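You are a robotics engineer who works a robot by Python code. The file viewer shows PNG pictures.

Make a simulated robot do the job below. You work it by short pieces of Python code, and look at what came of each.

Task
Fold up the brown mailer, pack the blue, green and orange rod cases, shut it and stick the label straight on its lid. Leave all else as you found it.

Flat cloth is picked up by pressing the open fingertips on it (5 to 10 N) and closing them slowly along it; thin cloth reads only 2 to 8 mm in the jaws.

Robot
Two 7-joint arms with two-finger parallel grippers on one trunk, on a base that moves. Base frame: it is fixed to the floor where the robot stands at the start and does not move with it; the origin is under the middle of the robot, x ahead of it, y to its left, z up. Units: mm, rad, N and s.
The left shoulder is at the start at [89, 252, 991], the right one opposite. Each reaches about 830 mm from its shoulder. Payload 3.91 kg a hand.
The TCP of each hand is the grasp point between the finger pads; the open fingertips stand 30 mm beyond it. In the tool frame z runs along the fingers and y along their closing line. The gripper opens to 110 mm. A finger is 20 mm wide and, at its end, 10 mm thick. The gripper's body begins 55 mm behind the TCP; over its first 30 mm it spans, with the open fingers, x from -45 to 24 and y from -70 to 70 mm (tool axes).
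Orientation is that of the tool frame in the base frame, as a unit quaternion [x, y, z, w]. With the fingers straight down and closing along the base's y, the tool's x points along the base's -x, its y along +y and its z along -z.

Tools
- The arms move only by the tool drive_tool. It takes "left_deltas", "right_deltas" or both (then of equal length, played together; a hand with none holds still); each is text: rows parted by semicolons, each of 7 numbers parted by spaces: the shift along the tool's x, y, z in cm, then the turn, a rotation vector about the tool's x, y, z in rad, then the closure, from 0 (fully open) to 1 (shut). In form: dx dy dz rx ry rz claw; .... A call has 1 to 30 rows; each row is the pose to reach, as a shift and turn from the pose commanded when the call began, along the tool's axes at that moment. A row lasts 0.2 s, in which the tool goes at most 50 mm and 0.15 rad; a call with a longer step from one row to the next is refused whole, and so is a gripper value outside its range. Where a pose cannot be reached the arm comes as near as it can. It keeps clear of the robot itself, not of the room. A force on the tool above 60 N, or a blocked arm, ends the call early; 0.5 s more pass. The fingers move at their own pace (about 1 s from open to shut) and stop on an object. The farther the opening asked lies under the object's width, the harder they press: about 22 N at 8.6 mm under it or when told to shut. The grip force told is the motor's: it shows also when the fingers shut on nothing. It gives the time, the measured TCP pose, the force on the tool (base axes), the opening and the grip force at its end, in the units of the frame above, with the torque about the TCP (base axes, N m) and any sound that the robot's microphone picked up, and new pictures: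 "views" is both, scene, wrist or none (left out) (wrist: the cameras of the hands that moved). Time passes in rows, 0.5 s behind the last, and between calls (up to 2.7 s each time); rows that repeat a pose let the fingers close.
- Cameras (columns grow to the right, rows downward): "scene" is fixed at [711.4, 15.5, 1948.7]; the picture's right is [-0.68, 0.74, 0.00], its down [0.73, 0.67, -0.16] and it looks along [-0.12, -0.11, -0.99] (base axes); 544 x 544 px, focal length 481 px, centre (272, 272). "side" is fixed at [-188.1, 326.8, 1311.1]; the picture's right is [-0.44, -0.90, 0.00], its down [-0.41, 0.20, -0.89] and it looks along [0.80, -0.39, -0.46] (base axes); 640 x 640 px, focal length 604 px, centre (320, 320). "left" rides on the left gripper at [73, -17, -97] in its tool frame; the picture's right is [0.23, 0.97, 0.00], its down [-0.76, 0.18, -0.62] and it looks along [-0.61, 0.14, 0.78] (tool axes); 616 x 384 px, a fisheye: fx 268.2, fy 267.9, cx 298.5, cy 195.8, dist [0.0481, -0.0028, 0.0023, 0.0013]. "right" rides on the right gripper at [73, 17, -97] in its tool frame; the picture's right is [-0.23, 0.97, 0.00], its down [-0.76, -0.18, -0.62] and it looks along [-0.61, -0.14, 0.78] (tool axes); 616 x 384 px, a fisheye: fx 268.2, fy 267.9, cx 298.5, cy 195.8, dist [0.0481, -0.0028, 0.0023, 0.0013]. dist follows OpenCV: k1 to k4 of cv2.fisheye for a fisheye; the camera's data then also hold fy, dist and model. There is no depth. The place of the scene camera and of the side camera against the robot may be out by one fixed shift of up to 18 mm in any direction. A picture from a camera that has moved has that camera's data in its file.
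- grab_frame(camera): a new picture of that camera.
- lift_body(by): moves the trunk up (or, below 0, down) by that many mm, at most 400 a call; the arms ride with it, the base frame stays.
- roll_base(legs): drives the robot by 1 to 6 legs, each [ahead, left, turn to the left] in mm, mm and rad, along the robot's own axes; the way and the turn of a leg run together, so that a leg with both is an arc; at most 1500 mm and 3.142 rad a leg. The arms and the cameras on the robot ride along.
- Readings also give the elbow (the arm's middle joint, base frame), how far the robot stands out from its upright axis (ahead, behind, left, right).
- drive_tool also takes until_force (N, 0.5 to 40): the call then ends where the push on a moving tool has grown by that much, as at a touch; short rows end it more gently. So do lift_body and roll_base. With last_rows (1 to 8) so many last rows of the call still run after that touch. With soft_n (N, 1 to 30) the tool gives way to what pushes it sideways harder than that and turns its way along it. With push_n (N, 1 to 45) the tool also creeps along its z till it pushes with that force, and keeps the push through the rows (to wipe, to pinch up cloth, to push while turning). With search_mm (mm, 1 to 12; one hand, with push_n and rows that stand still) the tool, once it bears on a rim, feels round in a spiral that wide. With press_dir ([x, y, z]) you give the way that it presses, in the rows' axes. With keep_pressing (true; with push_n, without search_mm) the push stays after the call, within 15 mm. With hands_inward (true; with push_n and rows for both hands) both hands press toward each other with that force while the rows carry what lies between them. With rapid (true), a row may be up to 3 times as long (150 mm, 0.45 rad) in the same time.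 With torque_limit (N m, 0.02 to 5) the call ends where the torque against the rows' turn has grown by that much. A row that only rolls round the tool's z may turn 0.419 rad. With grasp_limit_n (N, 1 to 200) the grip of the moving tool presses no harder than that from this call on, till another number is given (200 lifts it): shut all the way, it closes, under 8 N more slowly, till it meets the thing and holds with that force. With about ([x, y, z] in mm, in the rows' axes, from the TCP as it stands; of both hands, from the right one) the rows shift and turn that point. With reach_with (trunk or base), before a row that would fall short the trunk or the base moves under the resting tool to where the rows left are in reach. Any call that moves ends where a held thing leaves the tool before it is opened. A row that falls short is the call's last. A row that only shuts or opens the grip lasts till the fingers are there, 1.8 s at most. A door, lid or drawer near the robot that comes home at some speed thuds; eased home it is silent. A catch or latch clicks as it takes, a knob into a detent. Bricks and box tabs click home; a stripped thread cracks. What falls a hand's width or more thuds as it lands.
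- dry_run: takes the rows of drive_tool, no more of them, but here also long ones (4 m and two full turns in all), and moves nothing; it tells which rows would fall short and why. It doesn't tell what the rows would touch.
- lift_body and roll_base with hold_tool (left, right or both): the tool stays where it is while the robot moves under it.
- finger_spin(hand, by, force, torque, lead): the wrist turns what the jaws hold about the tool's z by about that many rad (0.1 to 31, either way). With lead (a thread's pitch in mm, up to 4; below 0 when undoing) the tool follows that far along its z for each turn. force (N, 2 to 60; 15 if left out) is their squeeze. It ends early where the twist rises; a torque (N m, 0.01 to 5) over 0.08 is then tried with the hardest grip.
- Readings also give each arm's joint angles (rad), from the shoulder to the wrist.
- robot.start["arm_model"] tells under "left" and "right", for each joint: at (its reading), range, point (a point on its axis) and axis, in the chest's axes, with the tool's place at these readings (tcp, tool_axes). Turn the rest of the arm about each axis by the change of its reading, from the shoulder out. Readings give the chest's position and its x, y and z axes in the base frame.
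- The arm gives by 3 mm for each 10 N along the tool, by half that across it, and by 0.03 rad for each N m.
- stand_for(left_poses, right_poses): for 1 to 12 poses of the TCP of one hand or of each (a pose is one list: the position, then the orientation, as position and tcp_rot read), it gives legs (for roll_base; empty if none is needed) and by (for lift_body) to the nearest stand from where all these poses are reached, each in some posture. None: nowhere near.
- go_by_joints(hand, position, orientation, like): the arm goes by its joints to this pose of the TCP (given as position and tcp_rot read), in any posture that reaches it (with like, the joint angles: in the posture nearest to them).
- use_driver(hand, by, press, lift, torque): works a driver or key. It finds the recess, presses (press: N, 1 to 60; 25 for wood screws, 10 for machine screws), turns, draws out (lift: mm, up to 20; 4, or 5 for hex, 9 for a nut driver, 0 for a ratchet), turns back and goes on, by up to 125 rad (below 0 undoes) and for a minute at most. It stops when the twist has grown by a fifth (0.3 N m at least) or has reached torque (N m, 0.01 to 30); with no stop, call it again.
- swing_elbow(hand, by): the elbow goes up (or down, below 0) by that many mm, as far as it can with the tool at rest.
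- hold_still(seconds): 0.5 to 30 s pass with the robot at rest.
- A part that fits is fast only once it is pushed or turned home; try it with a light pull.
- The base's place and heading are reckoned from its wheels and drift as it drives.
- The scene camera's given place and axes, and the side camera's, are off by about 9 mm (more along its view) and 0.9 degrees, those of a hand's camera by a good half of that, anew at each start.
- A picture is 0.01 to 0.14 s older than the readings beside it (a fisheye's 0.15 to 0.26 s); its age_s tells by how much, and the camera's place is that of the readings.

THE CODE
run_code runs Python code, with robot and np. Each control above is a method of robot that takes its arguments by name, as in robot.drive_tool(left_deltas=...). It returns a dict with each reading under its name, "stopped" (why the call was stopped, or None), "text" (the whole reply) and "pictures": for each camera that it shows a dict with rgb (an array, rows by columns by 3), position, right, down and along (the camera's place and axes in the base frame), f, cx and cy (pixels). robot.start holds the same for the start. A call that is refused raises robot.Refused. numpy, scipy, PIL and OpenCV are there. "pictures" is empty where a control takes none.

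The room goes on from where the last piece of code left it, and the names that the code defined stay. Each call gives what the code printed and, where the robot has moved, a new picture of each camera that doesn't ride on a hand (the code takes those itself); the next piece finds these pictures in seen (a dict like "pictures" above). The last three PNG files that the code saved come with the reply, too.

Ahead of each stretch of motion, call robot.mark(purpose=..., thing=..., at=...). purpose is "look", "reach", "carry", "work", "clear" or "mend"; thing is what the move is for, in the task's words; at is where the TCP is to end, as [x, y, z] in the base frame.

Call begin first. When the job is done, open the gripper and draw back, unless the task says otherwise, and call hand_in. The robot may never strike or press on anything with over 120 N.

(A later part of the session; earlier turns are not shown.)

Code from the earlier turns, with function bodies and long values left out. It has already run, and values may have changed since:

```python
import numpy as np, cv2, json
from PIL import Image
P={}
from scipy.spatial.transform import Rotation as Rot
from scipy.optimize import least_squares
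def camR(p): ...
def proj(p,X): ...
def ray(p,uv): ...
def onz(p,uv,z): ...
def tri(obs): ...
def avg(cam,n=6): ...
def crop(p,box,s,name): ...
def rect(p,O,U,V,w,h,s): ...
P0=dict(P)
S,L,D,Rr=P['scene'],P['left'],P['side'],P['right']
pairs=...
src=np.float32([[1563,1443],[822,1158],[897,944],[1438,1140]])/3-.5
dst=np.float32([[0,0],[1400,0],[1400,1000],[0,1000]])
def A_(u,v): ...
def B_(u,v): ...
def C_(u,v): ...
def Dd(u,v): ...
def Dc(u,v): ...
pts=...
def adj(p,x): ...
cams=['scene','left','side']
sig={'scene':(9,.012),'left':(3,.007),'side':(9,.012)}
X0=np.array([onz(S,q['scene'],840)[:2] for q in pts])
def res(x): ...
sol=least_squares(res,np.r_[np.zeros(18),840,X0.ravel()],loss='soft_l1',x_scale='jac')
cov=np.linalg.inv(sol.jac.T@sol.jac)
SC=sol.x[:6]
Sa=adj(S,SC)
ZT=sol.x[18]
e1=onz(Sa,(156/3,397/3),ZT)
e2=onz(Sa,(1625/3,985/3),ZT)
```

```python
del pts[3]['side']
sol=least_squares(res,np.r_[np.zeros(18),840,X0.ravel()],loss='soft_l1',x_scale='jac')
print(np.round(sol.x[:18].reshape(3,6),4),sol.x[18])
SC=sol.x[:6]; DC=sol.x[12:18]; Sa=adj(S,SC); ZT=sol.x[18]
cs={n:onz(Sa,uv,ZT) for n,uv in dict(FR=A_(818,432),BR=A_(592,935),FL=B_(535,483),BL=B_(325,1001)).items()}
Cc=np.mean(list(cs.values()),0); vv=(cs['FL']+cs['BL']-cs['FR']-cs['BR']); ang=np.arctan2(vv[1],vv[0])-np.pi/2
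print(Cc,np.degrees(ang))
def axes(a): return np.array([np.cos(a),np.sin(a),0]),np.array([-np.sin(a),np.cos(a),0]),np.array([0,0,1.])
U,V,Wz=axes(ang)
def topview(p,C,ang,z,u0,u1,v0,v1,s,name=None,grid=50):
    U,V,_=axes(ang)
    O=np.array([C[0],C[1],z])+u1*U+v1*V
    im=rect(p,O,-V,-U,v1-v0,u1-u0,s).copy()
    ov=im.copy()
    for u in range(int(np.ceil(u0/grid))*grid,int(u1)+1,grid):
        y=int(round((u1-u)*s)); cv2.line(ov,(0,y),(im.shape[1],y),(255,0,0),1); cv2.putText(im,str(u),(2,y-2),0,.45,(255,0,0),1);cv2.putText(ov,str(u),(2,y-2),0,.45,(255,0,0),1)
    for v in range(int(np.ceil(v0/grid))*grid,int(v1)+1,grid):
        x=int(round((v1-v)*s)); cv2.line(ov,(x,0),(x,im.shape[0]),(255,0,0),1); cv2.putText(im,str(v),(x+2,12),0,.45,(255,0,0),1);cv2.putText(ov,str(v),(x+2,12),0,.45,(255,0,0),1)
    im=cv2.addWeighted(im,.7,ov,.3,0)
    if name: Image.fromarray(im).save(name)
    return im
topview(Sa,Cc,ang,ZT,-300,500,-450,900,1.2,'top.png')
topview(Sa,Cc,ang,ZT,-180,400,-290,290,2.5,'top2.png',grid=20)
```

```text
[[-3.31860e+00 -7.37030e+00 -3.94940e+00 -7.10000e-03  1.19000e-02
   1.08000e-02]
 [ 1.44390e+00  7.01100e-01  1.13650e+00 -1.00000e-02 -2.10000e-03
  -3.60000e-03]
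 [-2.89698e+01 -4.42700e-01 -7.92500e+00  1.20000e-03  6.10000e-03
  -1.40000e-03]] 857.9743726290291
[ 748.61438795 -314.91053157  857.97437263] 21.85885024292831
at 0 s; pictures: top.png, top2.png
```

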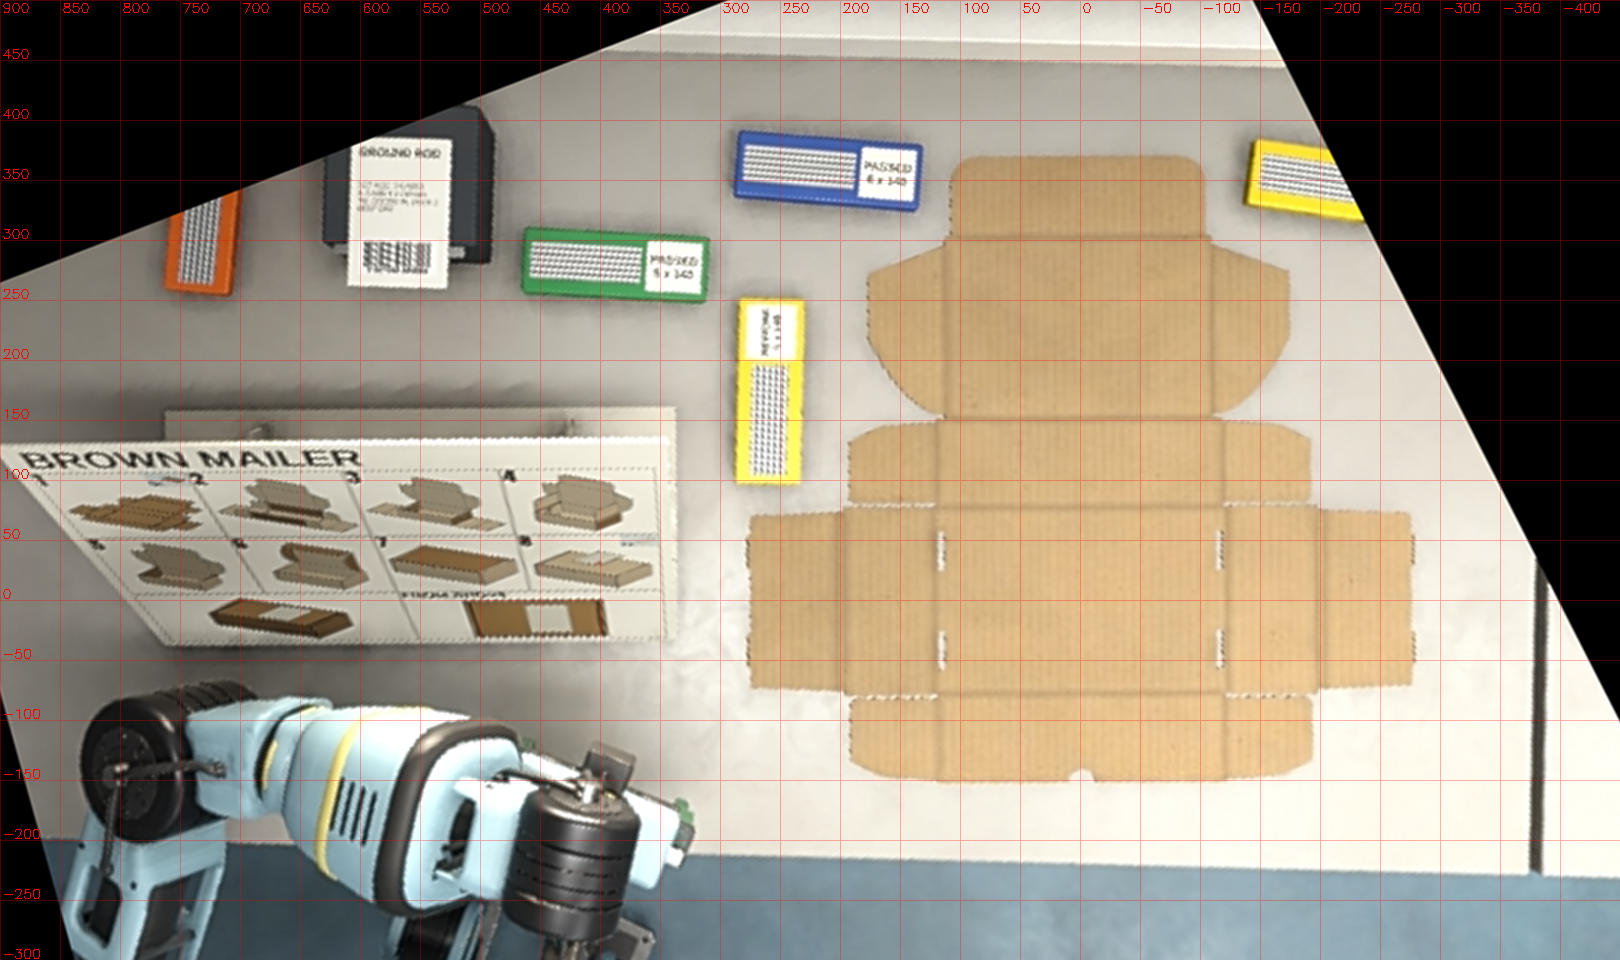

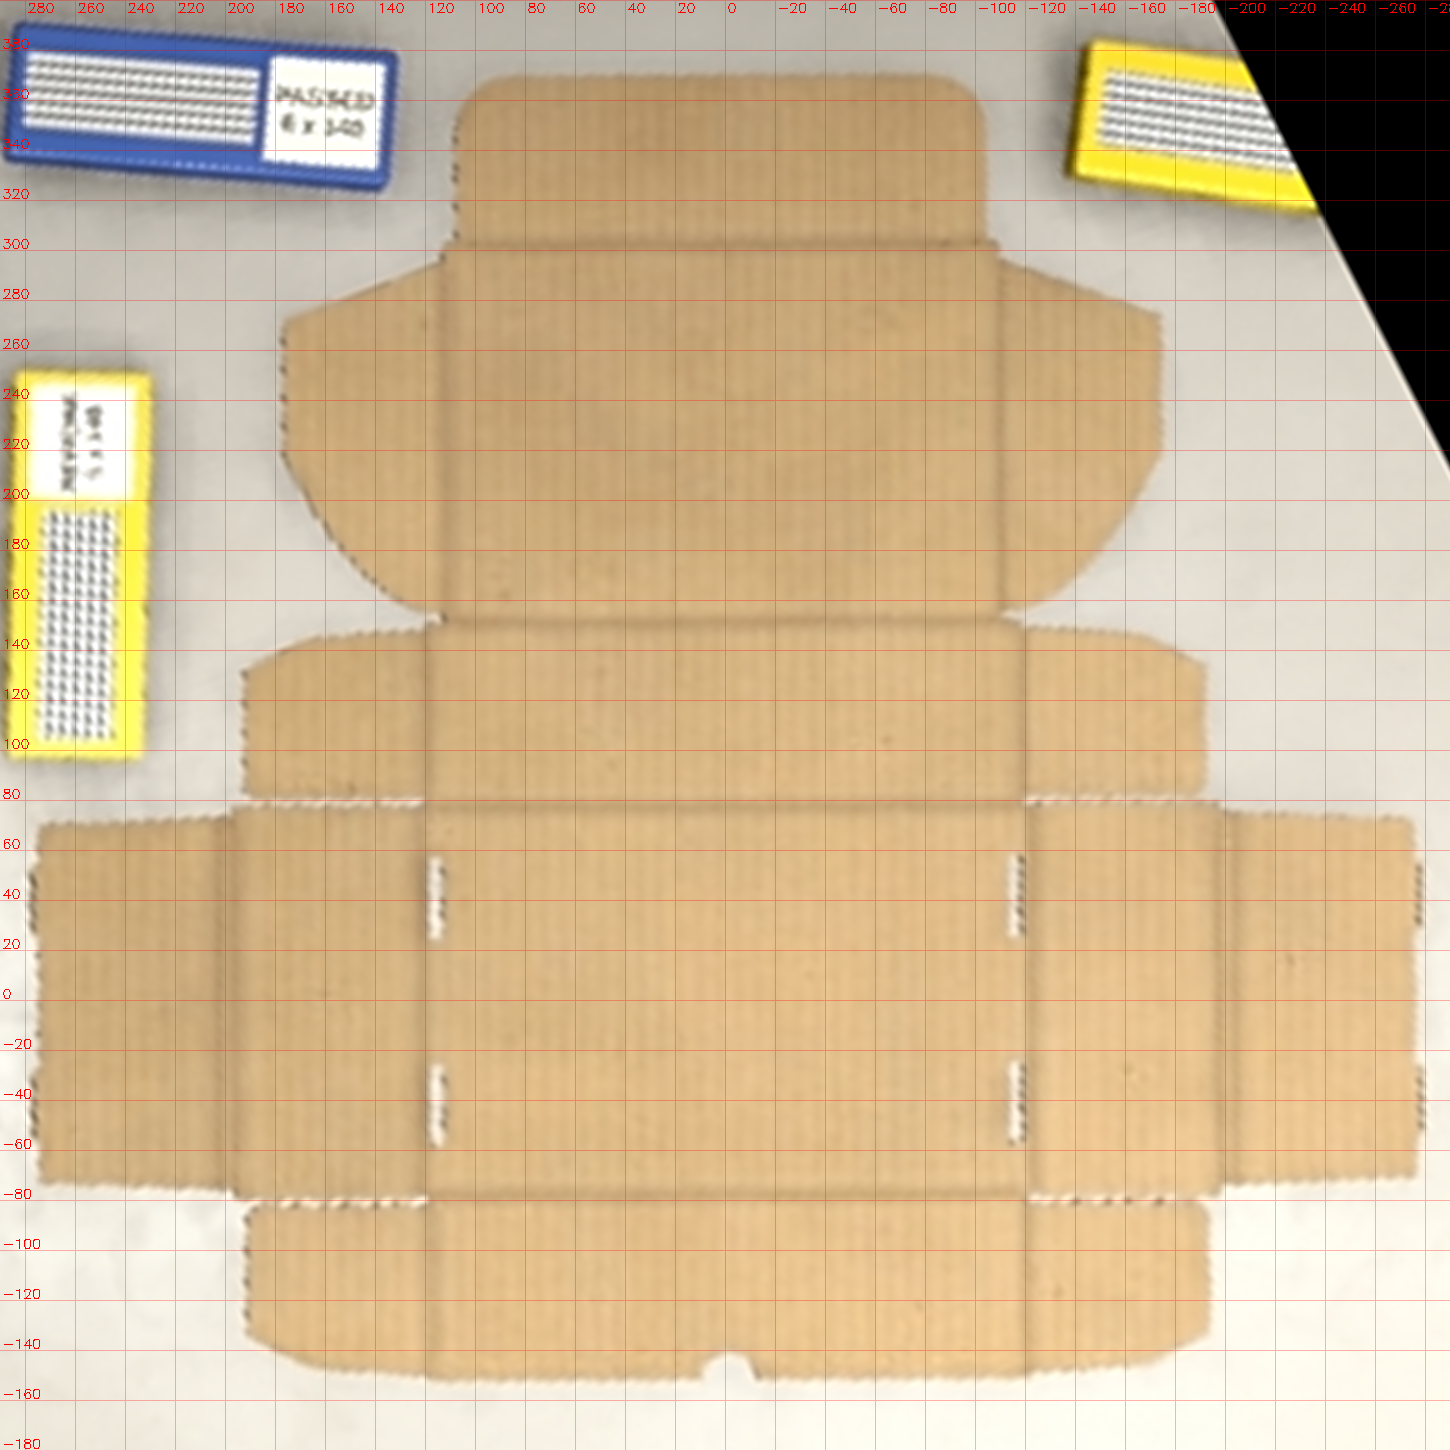

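```python
ZB=ZT-2.5   # bench top guess
BF=dict(C=np.array([Cc[0],Cc[1],ZB]),a=ang)
def Rb(): return Rot.from_euler('z',BF['a']).as_matrix()
def W(p): return BF['C']+Rb()@np.asarray(p,float)
def Bf(X): return Rb().T@(np.asarray(X,float)-BF['C'])
R0=np.diag([-1.,1,-1])
def rot(ax,deg): return Rot.from_euler(ax,deg,degrees=True).as_matrix()
def ori(yaw=0,lean=0,roll=0):
    # blank frame: yaw about w first, lean>0 = top of the hand toward the robot, roll>0 = top of the hand to the right (-v)
    return rot('x',roll)@rot('y',-lean)@rot('z',yaw)@R0
def pose(tip,Rm):
    Rw=Rb()@Rm; return W(tip)-30*Rw[:,2],Rw
def pl(tip,Rm):
    p,Rw=pose(tip,Rm); return [*map(float,p),*map(float,Rot.from_matrix(Rw).as_quat())]
print(Bf([0,0,0]))
for nm,uv,z in [('foot',(1032/3,655/3),30),('knee',(1040/3,600/3),350),('knee',(1040/3,600/3),500),('chest corner',(1103/3,362/3),1050),('chest corner2',(1485/3,692/3),1050),('head',(1110/3,90/3),1300),('head2',(1460/3,640/3),1300)]:
    print(nm,z,onz(Sa,uv,z).round())
def sf(**k):
    try:
        r=robot.stand_for(**k); print(r['text'])
    except Exception as e: print('E',e)
sf(right_poses=[pl([245,-120,0],ori(0,0)),pl([-100,-70,0],ori(90,0))],left_poses=[pl([0,70,0],ori(0,15))])
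sf(right_poses=[pl([245,-120,0],ori(0,20)),pl([-100,-70,0],ori(90,0))],left_poses=[pl([0,70,0],ori(0,15))])
sf(left_poses=[pl([355,210,0],ori(-90,0))])
sf(left_poses=[pl([320,725,0],ori(0,0))])
Da=adj(D,DC)
print('board top', [Bf(tri([(Sa,(822/3,1158/3)),(Rr,(1170/2,745/2))])[0])])
for z in (200,230,260): print(z,Bf(onz(Sa,(822/3,1158/3),ZB+z)),Bf(onz(Sa,(1563/3,1443/3),ZB+z)))
```

```text
[-577.54402511  570.99478439 -855.47437263]
foot 30 [  85. -160.   30.]
knee 350 [ 134. -169.  350.]
knee 500 [ 188. -152.  500.]
chest corner 1050 [ 233. -171. 1050.]
chest corner2 1050 [ 237.  158. 1050.]
head 1300 [ 253. -214. 1300.]
head2 1300 [ 357.   92. 1300.]
legs: [[450.0, -450.0, 0.0], [0.0, 0.0, 0.524]]
by: 200.0
legs: [[300.0, -300.0, 0.0], [0.0, 0.0, 0.262]]
by: 0.0
legs: [[375.0, -375.0, 0.0], [0.0, 0.0, -0.262]]
by: 100.0
legs: [[150.0, 75.0, 0.0], [0.0, 0.0, -0.262]]
by: 0.0
board top [array([124.05255131, 333.18660634, 266.74629352])]
200 [126.26097896 338.53287114 200.        ] [120.56622767 799.03398977 200.        ]
230 [124.78995123 337.73581847 230.        ] [119.2873141  782.70179305 230.        ]
260 [123.3189235  336.93876579 260.        ] [118.00840052 766.36959632 260.        ]
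at 0 s; pictures: scene, side
```

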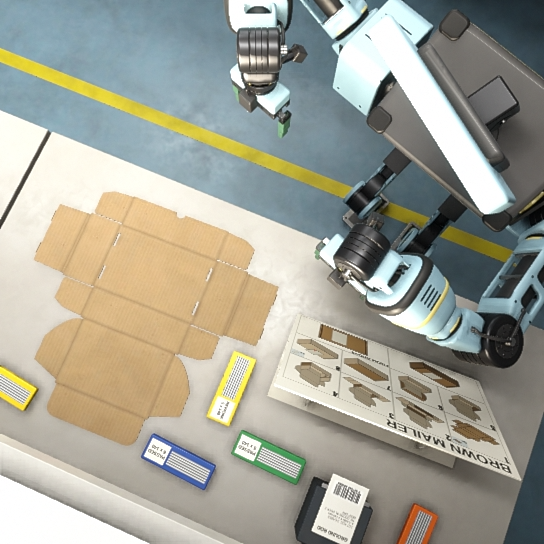

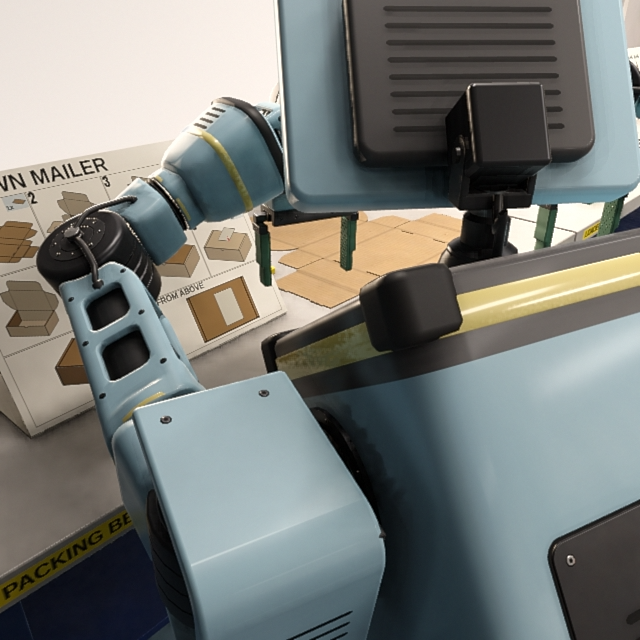

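```python
robot.mark(purpose="reach",thing="brown mailer",at=[float(x) for x in W([0,70,150])])
r=robot.lift_body(by=200); print(r['text']); ST=r
```

```text
clock: 3.1
left_position: [488.6, 3.6, 1200.5]
left_tcp_rot: [0.0, 1.0, 0.0, -0.003]
left_force: [-0.2, 0.6, 0.2]
left_ft_torque: [0.0, 0.01, 0.01]
left_opening: 109.9
left_gripper_force: 0.0
left_joint angles: [2.094, 0.101, -1.173, 1.311, 1.635, -2.012, 1.26]
left_elbow: [374.7, 255.0, 1256.6]
right_position: [353.7, -345.3, 1224.7]
right_tcp_rot: [0.001, 1.0, 0.0, 0.002]
right_force: [-0.5, 0.1, -0.3]
right_ft_torque: [-0.02, 0.02, -0.03]
right_opening: 109.9
right_gripper_force: 0.1
right_joint angles: [0.188, 2.136, 0.595, 2.03, -0.908, 1.627, -2.442]
right_elbow: [103.0, -524.8, 1377.4]
trunk travel left (down, up): [-450.0, 64.0]
robot x, y, heading: [1.9, 0.3, 0.005]
stands out: [536.0, 280.0, 333.0, 605.0]
chest position: [28.6, 0.4, 1199.5]
chest axes: [[0.9359, 0.0001, -0.3523], [0.0, 1.0, 0.0001], [0.3523, -0.0001, 0.9359]]
at 3 s; pictures: scene, side
```

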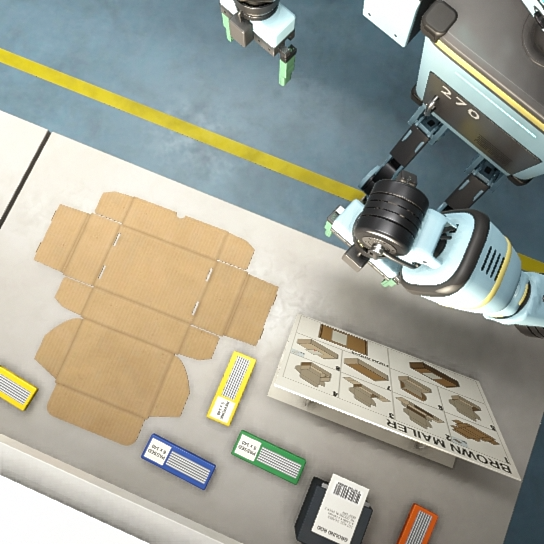

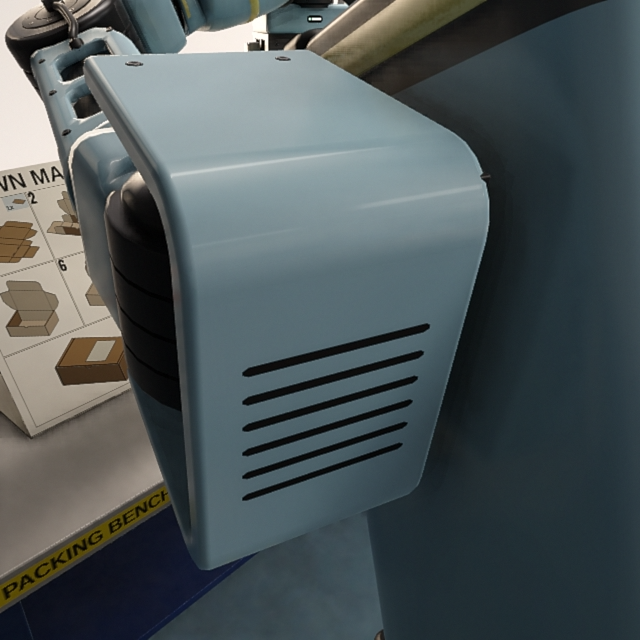

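```python
P1={c:avg(c,4) for c in ['scene','left','right']}
crop(P1['scene'],(330,0,544,260),5,'a.png'); crop(P1['left'],(0,0,616,384),2,'b.png'); crop(P1['right'],(0,0,616,384),2,'c.png')
```

```text
at 3 s; pictures: a.png, b.png, c.png
```

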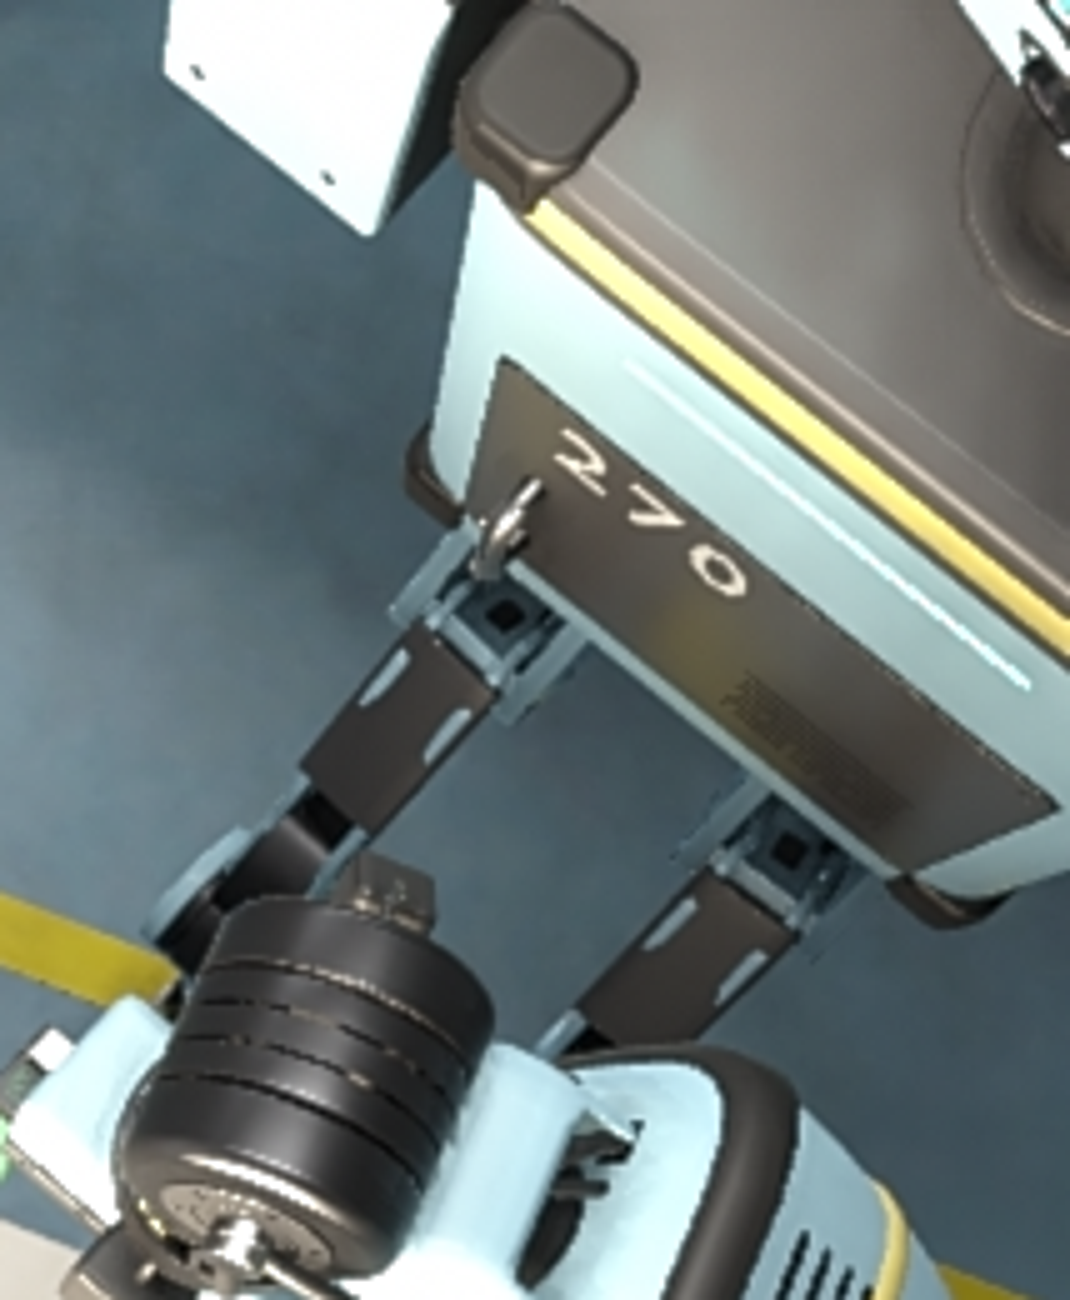

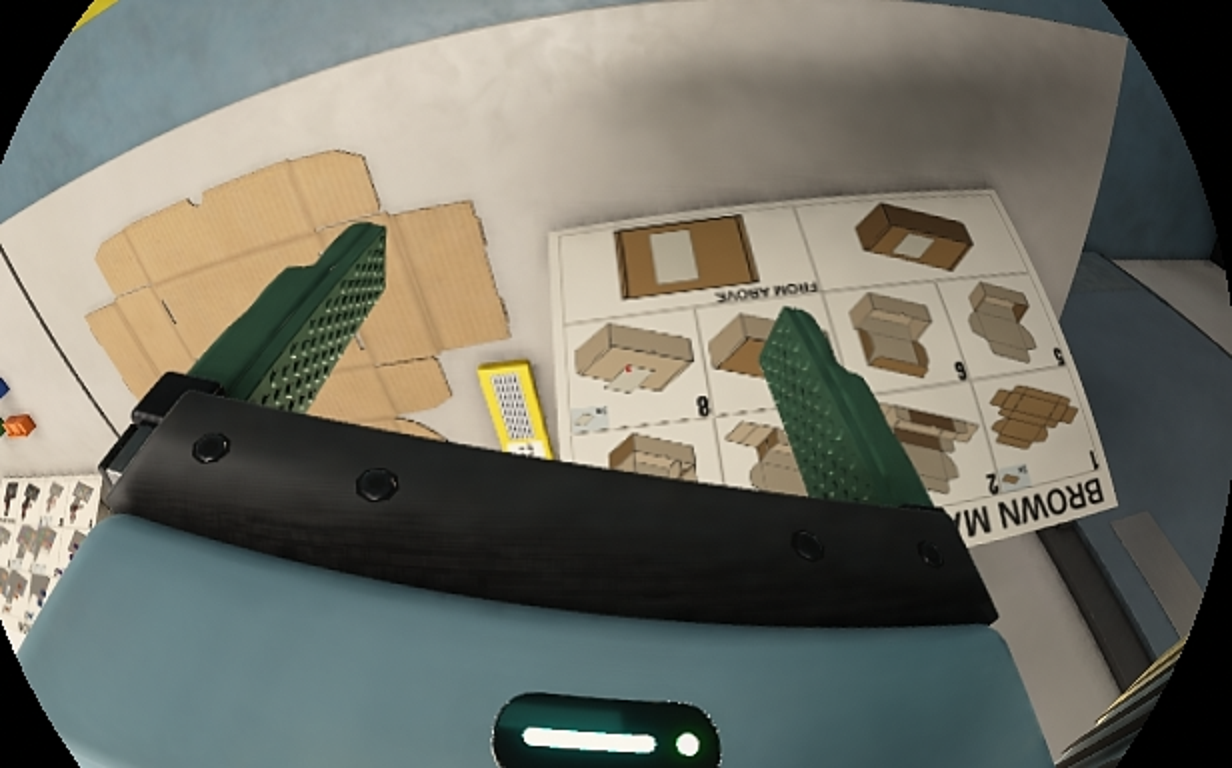

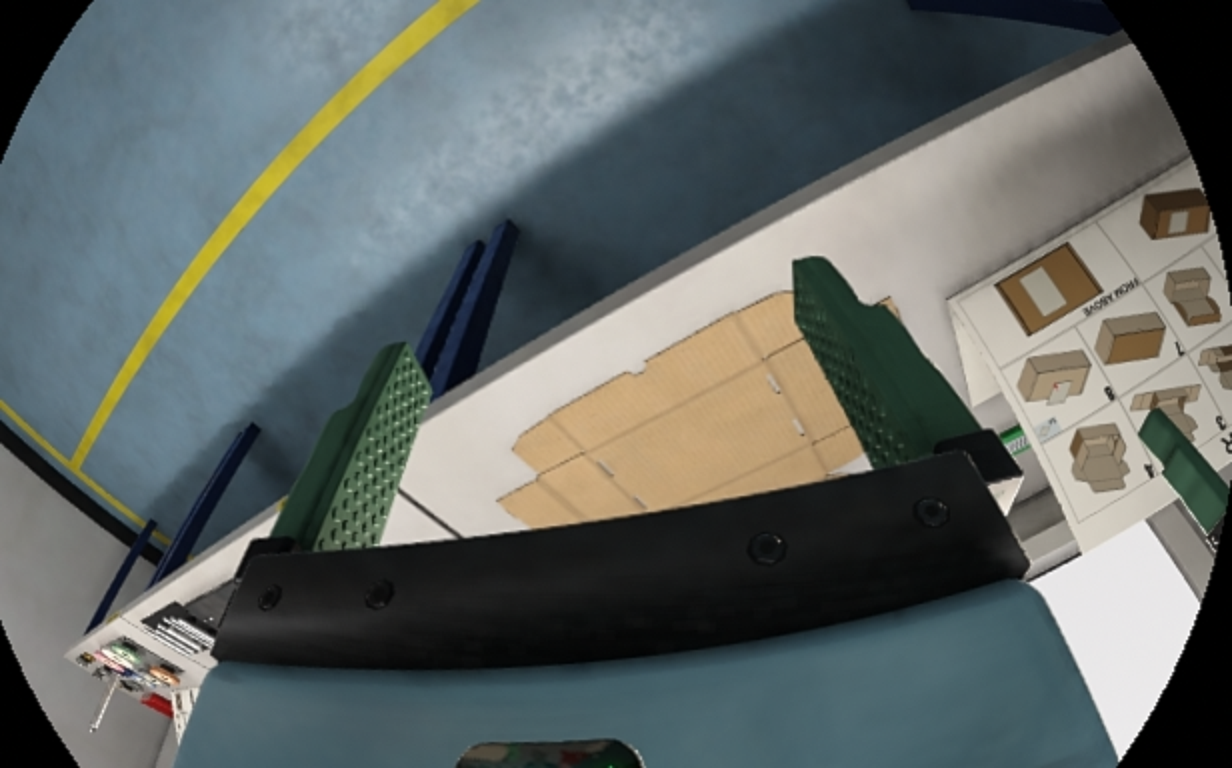

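```python
for z in range(600,1100,100):
    print(z,onz(Sa,(330+425/5,490/5),z).round(),onz(Sa,(330+925/5,915/5),z).round())
for z in range(1150,1400,50): print('top',z,onz(Sa,(330+500/5,170/5),z).round())
for z in range(300,700,100): print('knee',z,onz(Sa,(330+190/5,980/5),z).round())
AM=robot.start['arm_model']
def chest(st): return np.array(st['chest position']),np.array(st['chest axes']).T
def fk(hand,q,ch,full=False):
    m=AM[hand]; Rm=np.eye(3); t=np.zeros(3); pts_=[]; axs=[]
    for i in range(7):
        a=np.array(m['axis'][i]); a=a/np.linalg.norm(a); p=np.array(m['point'][i])
        pts_.append(Rm@p+t); axs.append(Rm@a)
        Ri=Rot.from_rotvec(a*(q[i]-m['at'][i])).as_matrix()
        t=Rm@(p-Ri@p)+t; Rm=Rm@Ri
    tcp=Rm@np.array(m['tcp'])+t; Rt=Rm@np.array(m['tool_axes']).T
    cp,cR=ch
    if full: return cR@tcp+cp,cR@Rt,np.array(pts_)@cR.T+cp,np.array(axs)@cR.T
    return cR@tcp+cp,cR@Rt
for h in('left','right'):
    p,Rm,pp,_=fk(h,ST[h+'_joint angles'],chest(ST),True); print(p.round(1),ST[h+'_position'],Rm.round(3),pp.round())
def ik(hand,p,Rm,ch,q0,it=60):
    q=np.array(q0,float); rg=np.array(AM[hand]['range']); mid=rg.mean(1); half=(rg[:,1]-rg[:,0])/2
    for k in range(it):
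        t,Rt,pp,ax=fk(hand,q,ch,True)
        e=np.r_[(p-t)/300,Rot.from_matrix(Rm@Rt.T).as_rotvec()]
        J=np.r_[np.cross(ax,t-pp).T/300,ax.T]
        Jp=J.T@np.linalg.inv(J@J.T+1e-3*np.eye(6))
        dq=Jp@e
        if k<it-15: dq+=(np.eye(7)-Jp@J)@(-0.1*((q-mid)/half)**5)
        n=np.abs(dq).max()
        if n>.3: dq*=.3/n
        q=np.clip(q+dq,rg[:,0],rg[:,1])
    t,Rt=fk(hand,q,ch)
    return q,np.linalg.norm(p-t),np.linalg.norm(Rot.from_matrix(Rm@Rt.T).as_rotvec())
def chest_at(u,v,hd=0,loc=(26.7,1199.5,np.arcsin(.3523))):
    Rz=Rot.from_euler('z',BF['a']+np.radians(hd)).as_matrix(); o=W([u,v,0]); o[2]=0
    return o+Rz@np.array([loc[0],0,loc[1]]),Rz@Rot.from_euler('y',loc[2]).as_matrix()
ch=chest_at(-410,0)
qn={'left':[0.5,0.5,-0.3,1.5,0,-0.5,0],'right':[0.5,0.5,0.3,1.5,0,0.5,0]}
for h,tip,o in [('left',[-10,70,0],ori(0,20)),('right',[245,-120,0],ori(0,0)),('right',[245,-120,0],ori(0,15)),('right',[245,-120,0],ori(0,25)),('right',[30,-111,160],ori(0,100)),('right',[-100,-70,0],ori(90,0)),('right',[-100,-70,0],ori(-90,0)),('right',[0,-220,0],ori(0,0)),('right',[0,-70,140],ori(0,0))]:
    p,Rw=pose(tip,o); q,e,er=ik(h,p,Rw,ch,ST[h+'_joint angles']); print(h,tip,q.round(2),round(e,1),round(er,3),'elbow',Bf(fk(h,q,ch,True)[2][3]).round())
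```

```text
600 [-161. -204.  600.] [-155.  186.  600.]
700 [ -96. -189.  700.] [-90. 173. 700.]
800 [ -32. -173.  800.] [-26. 160. 800.]
900 [  33. -157.  900.] [ 38. 146. 900.]
1000 [  97. -141. 1000.] [ 102.  133. 1000.]
top 1150 [  77. -180. 1150.]
top 1200 [ 117. -168. 1200.]
top 1250 [ 156. -156. 1250.]
top 1300 [ 196. -145. 1300.]
top 1350 [ 236. -133. 1350.]
knee 300 [  52. -128.  300.]
knee 400 [  92. -120.  400.]
knee 500 [ 132. -112.  500.]
knee 600 [ 172. -104.  600.]
[ 488.3    4.1 1200.6] [488.6, 3.6, 1200.5] [[-1.    -0.002 -0.004]
 [-0.002  1.     0.   ]
 [ 0.004  0.    -1.   ]] [[  47.  182. 1192.]
 [  47.  252. 1192.]
 [ 145.  262. 1209.]
 [ 375.  258. 1258.]
 [ 431.  184. 1302.]
 [ 489.    4. 1390.]
 [ 489.    4. 1335.]]
[ 354.2 -345.  1223.9] [353.7, -345.3, 1224.7] [[-1.    -0.     0.003]
 [-0.001  1.    -0.002]
 [-0.003 -0.002 -1.   ]] [[  47. -182. 1192.]
 [  47. -252. 1192.]
 [  56. -336. 1245.]
 [ 105. -524. 1378.]
 [ 194. -479. 1402.]
 [ 354. -345. 1414.]
 [ 354. -345. 1359.]]
left [-10, 70, 0] [ 1.63  0.47 -1.7   2.15  0.85 -1.55  1.73] 0.0 0.0 elbow [-70. 376. 240.]
right [245, -120, 0] [-1.15  2.57  1.22  0.97 -1.38  1.24 -2.42] 220.3 0.373 elbow [ -70. -410.  344.]
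right [245, -120, 0] [-1.15  2.57  1.2   1.22 -1.68  1.05 -2.16] 165.8 0.275 elbow [ -70. -410.  344.]
right [245, -120, 0] [-1.15  2.57  1.17  1.36 -1.94  0.96 -1.93] 139.8 0.229 elbow [ -70. -410.  343.]
right [30, -111, 160] [-1.15  2.57  0.64  2.46 -2.86  2.01 -0.35] 188.0 0.829 elbow [ -75. -418.  330.]
right [-100, -70, 0] [-1.15  2.57  1.17  2.23 -1.83  1.25 -2.85] 65.6 0.179 elbow [ -70. -410.  342.]
right [-100, -70, 0] [-1.15  2.57  1.17  2.23 -1.83  1.25  0.29] 65.6 0.179 elbow [ -70. -410.  342.]
right [0, -220, 0] [-0.88  2.46  0.76  2.05 -1.6   0.93 -1.87] 0.0 0.0 elbow [-101. -445.  405.]
right [0, -70, 140] [-0.99  2.57  1.39  1.97 -1.42  1.42 -1.66] 43.9 0.121 elbow [ -75. -408.  397.]
at 3 s; pictures: none, as the robot has not moved
```

```python
for z in (100,200,300,400,500,600):
    print(z,Bf(onz(Rr,(1085/2,102/2),z)).round(),Bf(onz(Rr,(527/2,398/2),z)).round())
print('leg',Bf(onz(Rr,(497/2,255/2),0)).round(), Bf(onz(Rr,(955/2,10/2),0)).round())
print('bench left end',[Bf(onz(Sa,uv,ZB)).round() for uv in [(1630/3,1100/3),(1513/3,1630/3)]], Bf(onz(P1['left'],(1127/2,38/2),ZB)).round())
rng=np.random.default_rng(0)
def iks(hand,p,Rw,ch,n=30):
    rg=np.array(AM[hand]['range']); out=[]
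    for i in range(n):
        q,e,er=ik(hand,p,Rw,ch,rng.uniform(rg[:,0],rg[:,1]),80)
        if e<1 and er<.01: out.append(q)
    return out
ch=chest_at(-390,0)
p,Rw=pose([100,-200,150],ori(0,10))
for q in iks('right',p,Rw,ch,24): print(q.round(2),Bf(fk('right',q,ch,True)[2][3]).round())
```

```text
100 [ 176. 1052. -755.] [ 146. -462. -755.]
200 [ 116.  965. -655.] [  89. -401. -655.]
300 [  56.  878. -555.] [  32. -340. -555.]
400 [  -5.  791. -455.] [ -26. -279. -455.]
500 [ -65.  704. -355.] [ -83. -218. -355.]
600 [-125.  617. -255.] [-140. -157. -255.]
leg [-163. -312. -855.] [-112.  840. -855.]
bench left end [array([-121.,  888.,    0.]), array([260., 909.,   0.])] [-204.  920.    0.]
[ 1.99  0.79 -1.55  1.94 -1.67  1.54 -1.99] [ -90. -468.  352.]
[ 2.03  0.79 -1.6   1.94 -1.65  1.51 -1.99] [ -91. -468.  361.]
[-0.69  2.45  1.    1.94  1.71 -1.16  1.14] [-101. -446.  458.]
[-0.69  2.45  0.99  1.94  1.71 -1.16  1.14] [-101. -445.  459.]
[ 2.14  0.79 -1.74  1.94 -1.6   1.43 -1.98] [ -93. -467.  384.]
[ 1.77  0.77 -1.27  1.94  1.36 -1.71  1.12] [ -87. -463.  303.]
[ 1.88  0.79 -1.42  1.94  1.42 -1.62  1.14] [ -89. -467.  328.]
[ 1.96  0.79 -1.52  1.94 -1.68  1.56 -1.99] [ -90. -468.  346.]
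[-0.71  2.44  1.02  1.94  1.7  -1.18  1.15] [-100. -448.  454.]
at 3 s; pictures: none, as the robot has not moved
```

```python
def leg_to(st,xy,hd):
    x,y,h=st['robot x, y, heading']; th=(hd-h+np.pi)%(2*np.pi)-np.pi
    d=Rot.from_euler('z',-h).as_matrix()[:2,:2]@(np.asarray(xy[:2])-[x,y])
    if abs(th)<1e-4: return [float(d[0]),float(d[1]),0.0]
    M=np.array([[np.sin(th)/th,-(1-np.cos(th))/th],[(1-np.cos(th))/th,np.sin(th)/th]])
    a=np.linalg.solve(M,d); return [float(a[0]),float(a[1]),float(th)]
lg=leg_to(ST,W([-395,-5,0]),BF['a']); print(lg)
robot.mark(purpose="reach",thing="brown mailer",at=[float(x) for x in W([92,0,345])])
r=robot.roll_base(legs=[lg]); print(r['text']); ST=r
print(Bf([*r['robot x, y, heading'][:2],0]))
P2={c:avg(c,4) for c in ['scene','left','right']}
crop(P2['left'],(0,0,616,384),2,'b.png'); crop(P2['right'],(0,0,616,384),2,'c.png')
```

```text
[286.8824112666456, -534.7386546145198, 0.3765089074394612]
clock: 8.2
left_position: [829.6, -285.4, 1200.5]
left_tcp_rot: [-0.193, 0.981, 0.001, -0.002]
left_force: [0.1, 0.4, 0.0]
left_ft_torque: [0.0, 0.04, -0.02]
left_opening: 109.9
left_gripper_force: 0.1
left_joint angles: [2.096, 0.101, -1.173, 1.312, 1.637, -2.012, 1.262]
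left_elbow: [630.6, -91.6, 1257.9]
right_position: [836.3, -658.8, 1223.6]
right_tcp_rot: [-0.193, 0.981, 0.0, 0.001]
right_force: [0.3, -0.9, 0.1]
right_ft_torque: [0.0, -0.03, 0.01]
right_opening: 109.9
right_gripper_force: 0.2
right_joint angles: [0.19, 2.136, 0.597, 2.028, -0.904, 1.63, -2.442]
right_elbow: [675.2, -919.0, 1380.5]
trunk travel left (down, up): [-450.0, 64.0]
robot x, y, heading: [381.5, -471.9, 0.388]
stands out: [536.0, 280.0, 332.0, 605.0]
chest position: [405.9, -462.1, 1199.5]
chest axes: [[0.8664, 0.3537, -0.3524], [-0.3777, 0.9259, 0.0006], [0.3265, 0.1326, 0.9358]]
[-399.1708184    -9.01802506 -855.47437263]
at 8 s; pictures: scene, side, b.png, c.png
```

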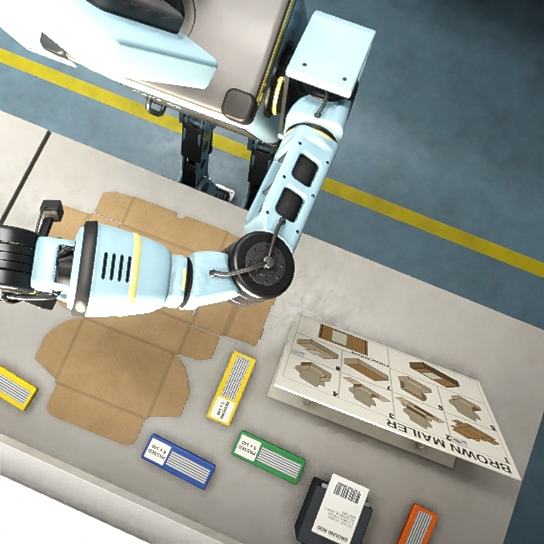

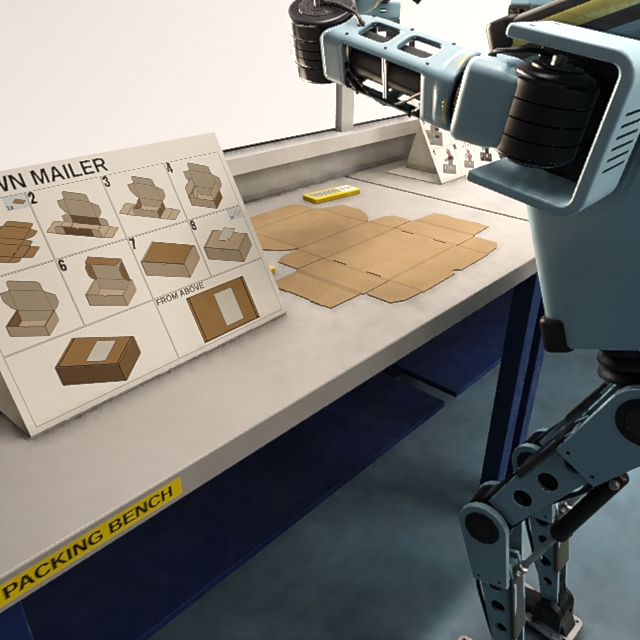

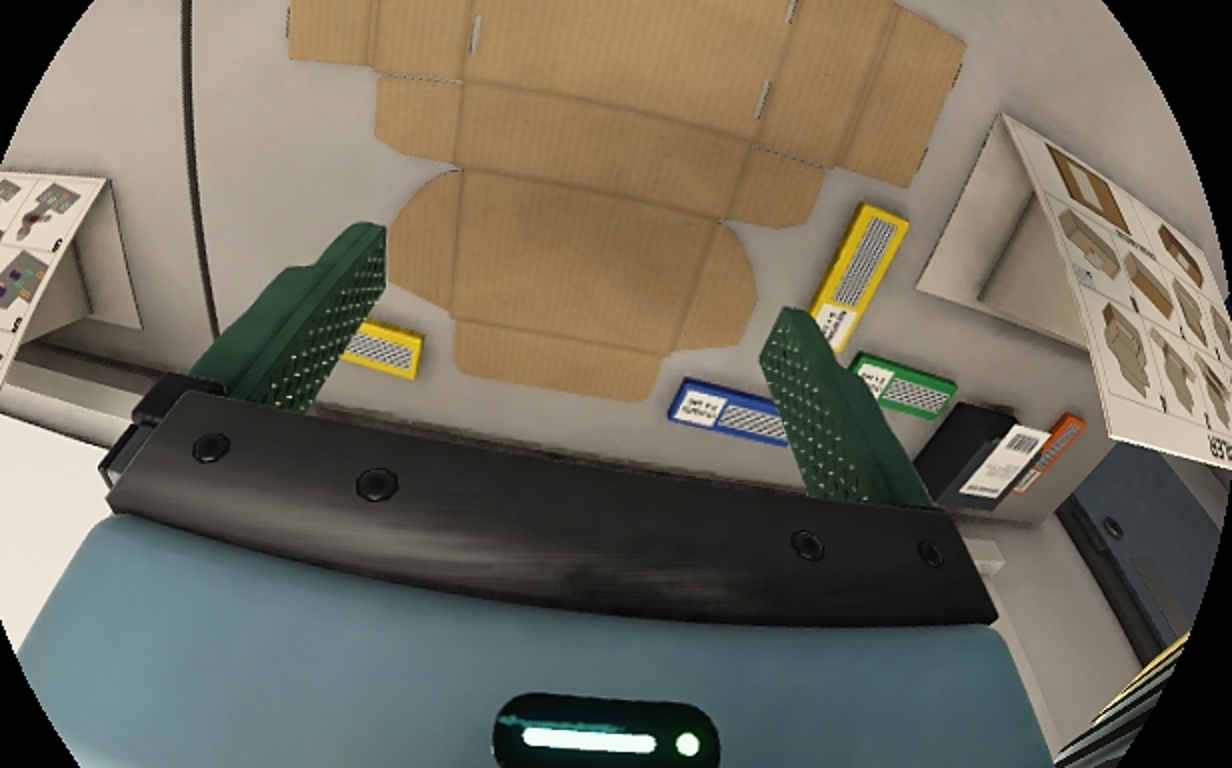

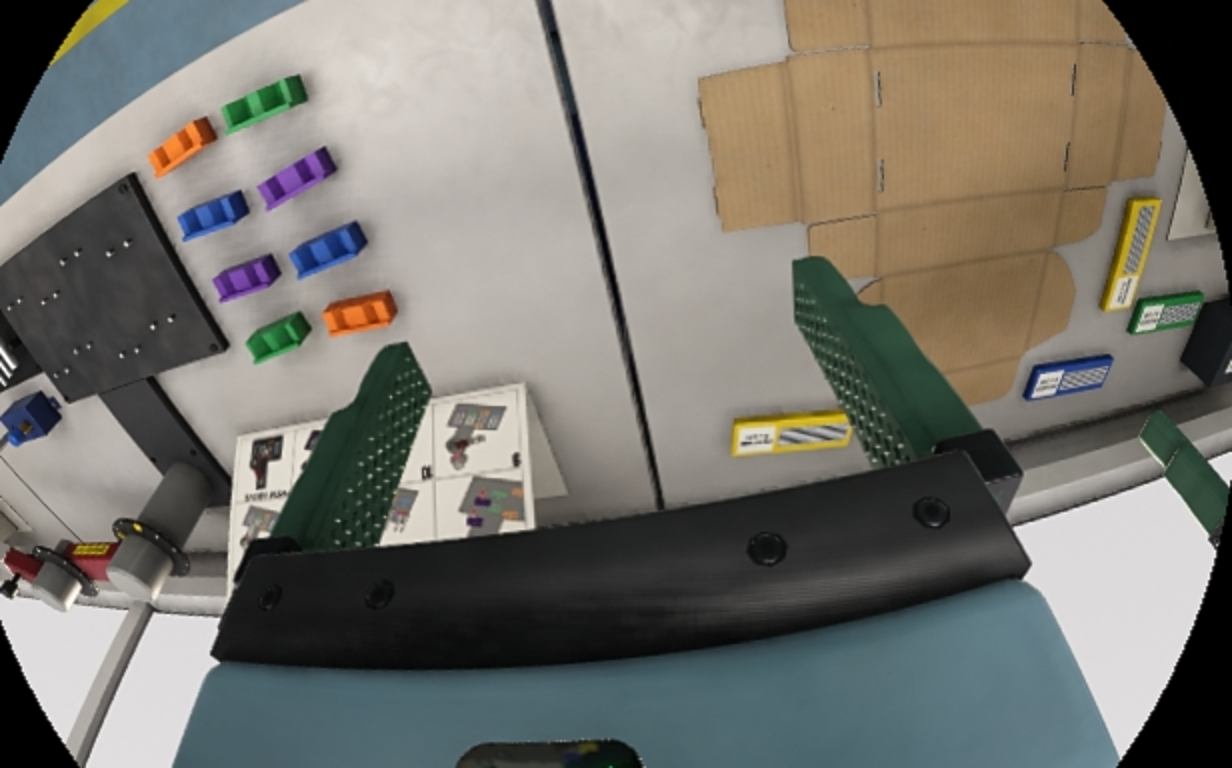

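```python
from scipy.ndimage import map_coordinates, gaussian_filter
MOUNT={'left':np.zeros(6),'right':np.zeros(6)}
def toolpose(st,h): return np.array(st[h+'_position'],float),Rot.from_quat(st[h+'_tcp_rot']).as_matrix()
NOM={'left':dict(r=[0.23,0.97,0],d=[-0.76,0.18,-0.62],a=[-0.61,0.14,0.78]),'right':dict(r=[-0.23,0.97,0],d=[-0.76,-0.18,-0.62],a=[-0.61,-0.14,0.78])}
def cadj(p,x):
    # correction in the camera's own axes
    q=dict(p); Rc=camR(p).T
    u_,_,vt=np.linalg.svd(Rc); Rc=u_@vt
    q['position']=np.array(p['position'])+Rc@x[:3]
    Rn=Rc@Rot.from_rotvec(x[3:6]).as_matrix()
    q['right'],q['down'],q['along']=Rn.T
    return q
DIM0=dict(fe=152,te=370,tw=106,ee=193,ie=275,wg=175.5,i0=75,i1=72,e0=150,e1=146.5,w0=296,w1=273)
def segs(d):
    s=[]
    for g in(1,-1):
        s+=[((-d['fe'],g*20),(-d['fe'],g*114),(-1,0)),((d['te'],g*2),(d['te'],g*80),(1,0)),((310,g*d['tw']),(342,g*d['tw']),(0,g)),
            ((226,g*d['wg']),(267,g*d['wg']),(0,g)),((-20,g*d['ie']),(20,g*d['ie']),(0,g)),
            ((d['w0']-2,g*(112+63.5*2/23)),(d['w1']+2,g*(175.5-63.5*2/23)),(.94,g*.34))]
        for k in(1,-1):
            s+=[((k*90,g*d['ee']),(k*127,g*d['ee']),(0,g)),((k*d['i0'],g*208),(k*d['i1'],g*269),(k,0))]
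        s+=[((-d['e0'],g*126),(-d['e1'],g*160),(-1,0))]
    return s
def samples(d):
    Pp=[];N=[]
    for (a,b,n),(a0,b0,_) in zip(segs(d),segs(DIM0)):
        a,b=np.array(a,float),np.array(b,float); m=max(2,int(np.linalg.norm(np.subtract(a0,b0))/9))
        for t in np.linspace(0,1,m): Pp.append(a+t*(b-a)); N.append(n)
    return np.array(Pp),np.array(N,float)
TH=2.5
def blankpts(pose_,Pp,N,cam):
    Rz=Rot.from_euler('z',pose_[3]).as_matrix()
    X=np.c_[Pp,np.zeros(len(Pp))]@Rz.T+pose_[:3]; Nw=np.c_[N,np.zeros(len(N))]@Rz.T
    face=((cam['position']-X)*Nw).sum(1)>0
    return X,Nw,face
def detect(cam,pose_,d,rad):
    Pp,N=samples(d); X,Nw,face=blankpts(pose_,Pp,N,cam)
    uv=proj(cam,X); T=np.cross([0,0,1],Nw); tt=proj(cam,X+T)-uv; n2=np.c_[tt[:,1],-tt[:,0]]; n2/=np.linalg.norm(n2,axis=1)[:,None]
    n2*=np.sign(((proj(cam,X+Nw)-uv)*n2).sum(1))[:,None]
    im=cam['rgb'].astype(float); out=[]
    s=np.arange(-rad-3,rad+3.01,.25); H,Wd=im.shape[:2]
    for i in range(len(X)):
        if not(8<uv[i,0]<Wd-8 and 8<uv[i,1]<H-8): continue
        tv=np.array([-n2[i,1],n2[i,0]]); pr=0
        for o in(-1,0,1):
            q=uv[i]+s[:,None]*n2[i]+o*tv-.5
            pr=pr+np.stack([map_coordinates(im[...,c],[q[:,1],q[:,0]],order=1,mode='nearest') for c in range(3)],1)/3
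        ch_=gaussian_filter(pr[:,0]-pr[:,2],1.5); g=-np.gradient(ch_); g[:12]=0; g[-12:]=0
        j=np.argmax(g)
        if j<12 or j>len(s)-13: continue
        a,b=pr[j-11],pr[j+11]
        if (a[0]-a[2])/a.sum()<.11 or a[0]<a[1]*1.08 or a[0]<80 or abs(b[0]-b[2])/b.sum()>.07 or b.min()<95: continue
        lv=(ch_[j-11]+ch_[j+11])/2; k=j-11+np.argmax(ch_[j-11:j+12]<lv); t=s[k-1]+.25*(ch_[k-1]-lv)/(ch_[k-1]-ch_[k]+1e-9)
        out.append((i,uv[i]+t*n2[i],n2[i]))
    if not out: return None
    return np.array([o[0] for o in out]),np.array([o[1] for o in out]),np.array([o[2] for o in out])
# views: (picture, camera name, index of blank pose)
VIEWS=[(P0['scene'],'scene',0),(seen['side'],'side',0),(P0['left'],'left',0),(P1['left'],'left',0),(P1['right'],'right',0),(P2['left'],'left',1),(P2['right'],'right',1)]
CAL={c:np.zeros(6) for c in('scene','side','left','right')}
for c,x in(('scene',SC),('side',DC)):
    Rc=camR(P0[c]); CAL[c]=np.r_[Rc@x[:3],Rc@x[3:]]
POSES=[np.r_[Cc[:2],ZT,ang],np.r_[Cc[:2],ZT,ang]]; DIM=dict(DIM0)
def fitall(rads,extra=None,fitdim=True):
    global DIM
    cn=list(CAL); dk=list(DIM0)
    for rad in rads:
        det=[detect(cadj(p,CAL[c]),POSES[k],DIM,rad) for p,c,k in VIEWS]
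        def unpack(x):
            cal={c:x[6*i:6*i+6] for i,c in enumerate(cn)}; ps=[x[24+4*i:28+4*i] for i in range(len(POSES))]
            return cal,ps,dict(zip(dk,x[24+4*len(POSES):]))
        def rs(x,rep=False):
            cal,ps,d=unpack(x); r=[]; Pp,N=samples(d)
            for c in cn:
                s_=(8,.011) if c in('scene','side') else (3,.006)
                r+=[cal[c][:3]/s_[0],cal[c][3:]/s_[1]]
            r.append(np.array([(d[k]-DIM0[k])/2 for k in dk]))
            for q in ps[1:]: r.append(np.array([(q[2]-ps[0][2])/.5]))
            if extra: r.append(np.atleast_1d(extra(cal,ps,d)))
            for (p,c,k),dt in zip(VIEWS,det):
                if dt is None: continue
                cam=cadj(p,cal[c]); X,_,_=blankpts(ps[k],Pp[dt[0]],N[dt[0]],cam)
                e=((proj(cam,X)-dt[1])*dt[2]).sum(1); r.append(e/.8)
                if rep: print(c,k,len(e),'rms %.2f med %.2f'%(np.sqrt((e**2).mean()),np.median(abs(e))))
            return np.concatenate(r)
        x0=np.concatenate([CAL[c] for c in cn]+POSES+[[DIM[k] for k in dk]])
        so=least_squares(rs,x0,loss='soft_l1',x_scale='jac',max_nfev=25)
        cal,ps,DIM=unpack(so.x); CAL.update(cal); POSES[:]=ps
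    rs(so.x,True); sd=np.sqrt(np.diag(np.linalg.inv(so.jac.T@so.jac)))
    for i,c in enumerate(cn): print(c,CAL[c][:3].round(1),CAL[c][3:].round(4),sd[6*i:6*i+3].round(1))
    for i,q in enumerate(POSES): print('pose',i,q[:3].round(1),np.degrees(q[3]).round(2),sd[24+4*i:27+4*i].round(1))
    print({k:round(v,1) for k,v in DIM.items()})
fitall([10,8,5,3])
```

```text
code12:53: RuntimeWarning: invalid value encountered in scalar divide
  if (a[0]-a[2])/a.sum()<.11 or a[0]<a[1]*1.08 or a[0]<80 or abs(b[0]-b[2])/b.sum()>.07 or b.min()<95: continue
scene 0 116 rms 0.11 med 0.08
side 0 98 rms 0.35 med 0.08
left 0 33 rms 0.27 med 0.20
left 0 64 rms 0.18 med 0.15
right 0 38 rms 0.15 med 0.07
left 1 66 rms 0.14 med 0.09
right 1 50 rms 0.13 med 0.09
scene [-2.  -1.1  5.8] [ 0.0118 -0.0021 -0.0142] [5.7 5.4 4.1]
side [ 4.2 12.4 -8.8] [-0.0103  0.0049 -0.0056] [5.3 4.  5.4]
left [2.8 9.  2.6] [ 0.0012 -0.0059  0.    ] [3.6 3.8 2.8]
right [-5.9 -0.3 -1.4] [ 0.0038 -0.0005 -0.0005] [4.2 2.8 2.7]
pose 0 [ 756.3 -312.   855.9] 22.37 [3.4 4.2 3.3]
pose 1 [ 749.7 -307.2  855.9] 23.16 [3.1 4.  3.3]
{'fe': np.float64(151.5), 'te': np.float64(370.5), 'tw': np.float64(106.3), 'ee': np.float64(192.5), 'ie': np.float64(275.7), 'wg': np.float64(175.5), 'i0': np.float64(74.3), 'i1': np.float64(71.9), 'e0': np.float64(149.1), 'e1': np.float64(146.6), 'w0': np.float64(296.3), 'w1': np.float64(273.3)}
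at 8 s; pictures: none, as the robot has not moved
```

```python
ims=[]
for h,boxes in(('left',[(140,95,220,175),(360,140,440,220)]),('right',[(160,160,240,240),(380,115,460,195)])):
    p=P2[h]; tp,Rt=toolpose(ST,h)
    for g,bx in zip((-1,1),boxes):
        im=np.array(Image.fromarray(p['rgb']).crop(bx).resize((640,640),Image.BICUBIC)); im=np.clip((im/255.)**.6*255,0,255).astype(np.uint8)
        for cam,col in((p,(255,0,0)),(cadj(p,CAL[h]),(0,0,255))):
            for x in(-10,10):
                for y in(55,65):
                    uv=(proj(cam,tp+Rt@[x,g*y,30])-bx[:2])*8; cv2.circle(im,tuple(int(t) for t in uv),4 if y==55 else 2,col,-1)
        ims.append(im)
Image.fromarray(np.vstack([np.hstack(ims[:2]),np.hstack(ims[2:])])).save('a.png')
```

```text
at 8 s; pictures: a.png
```

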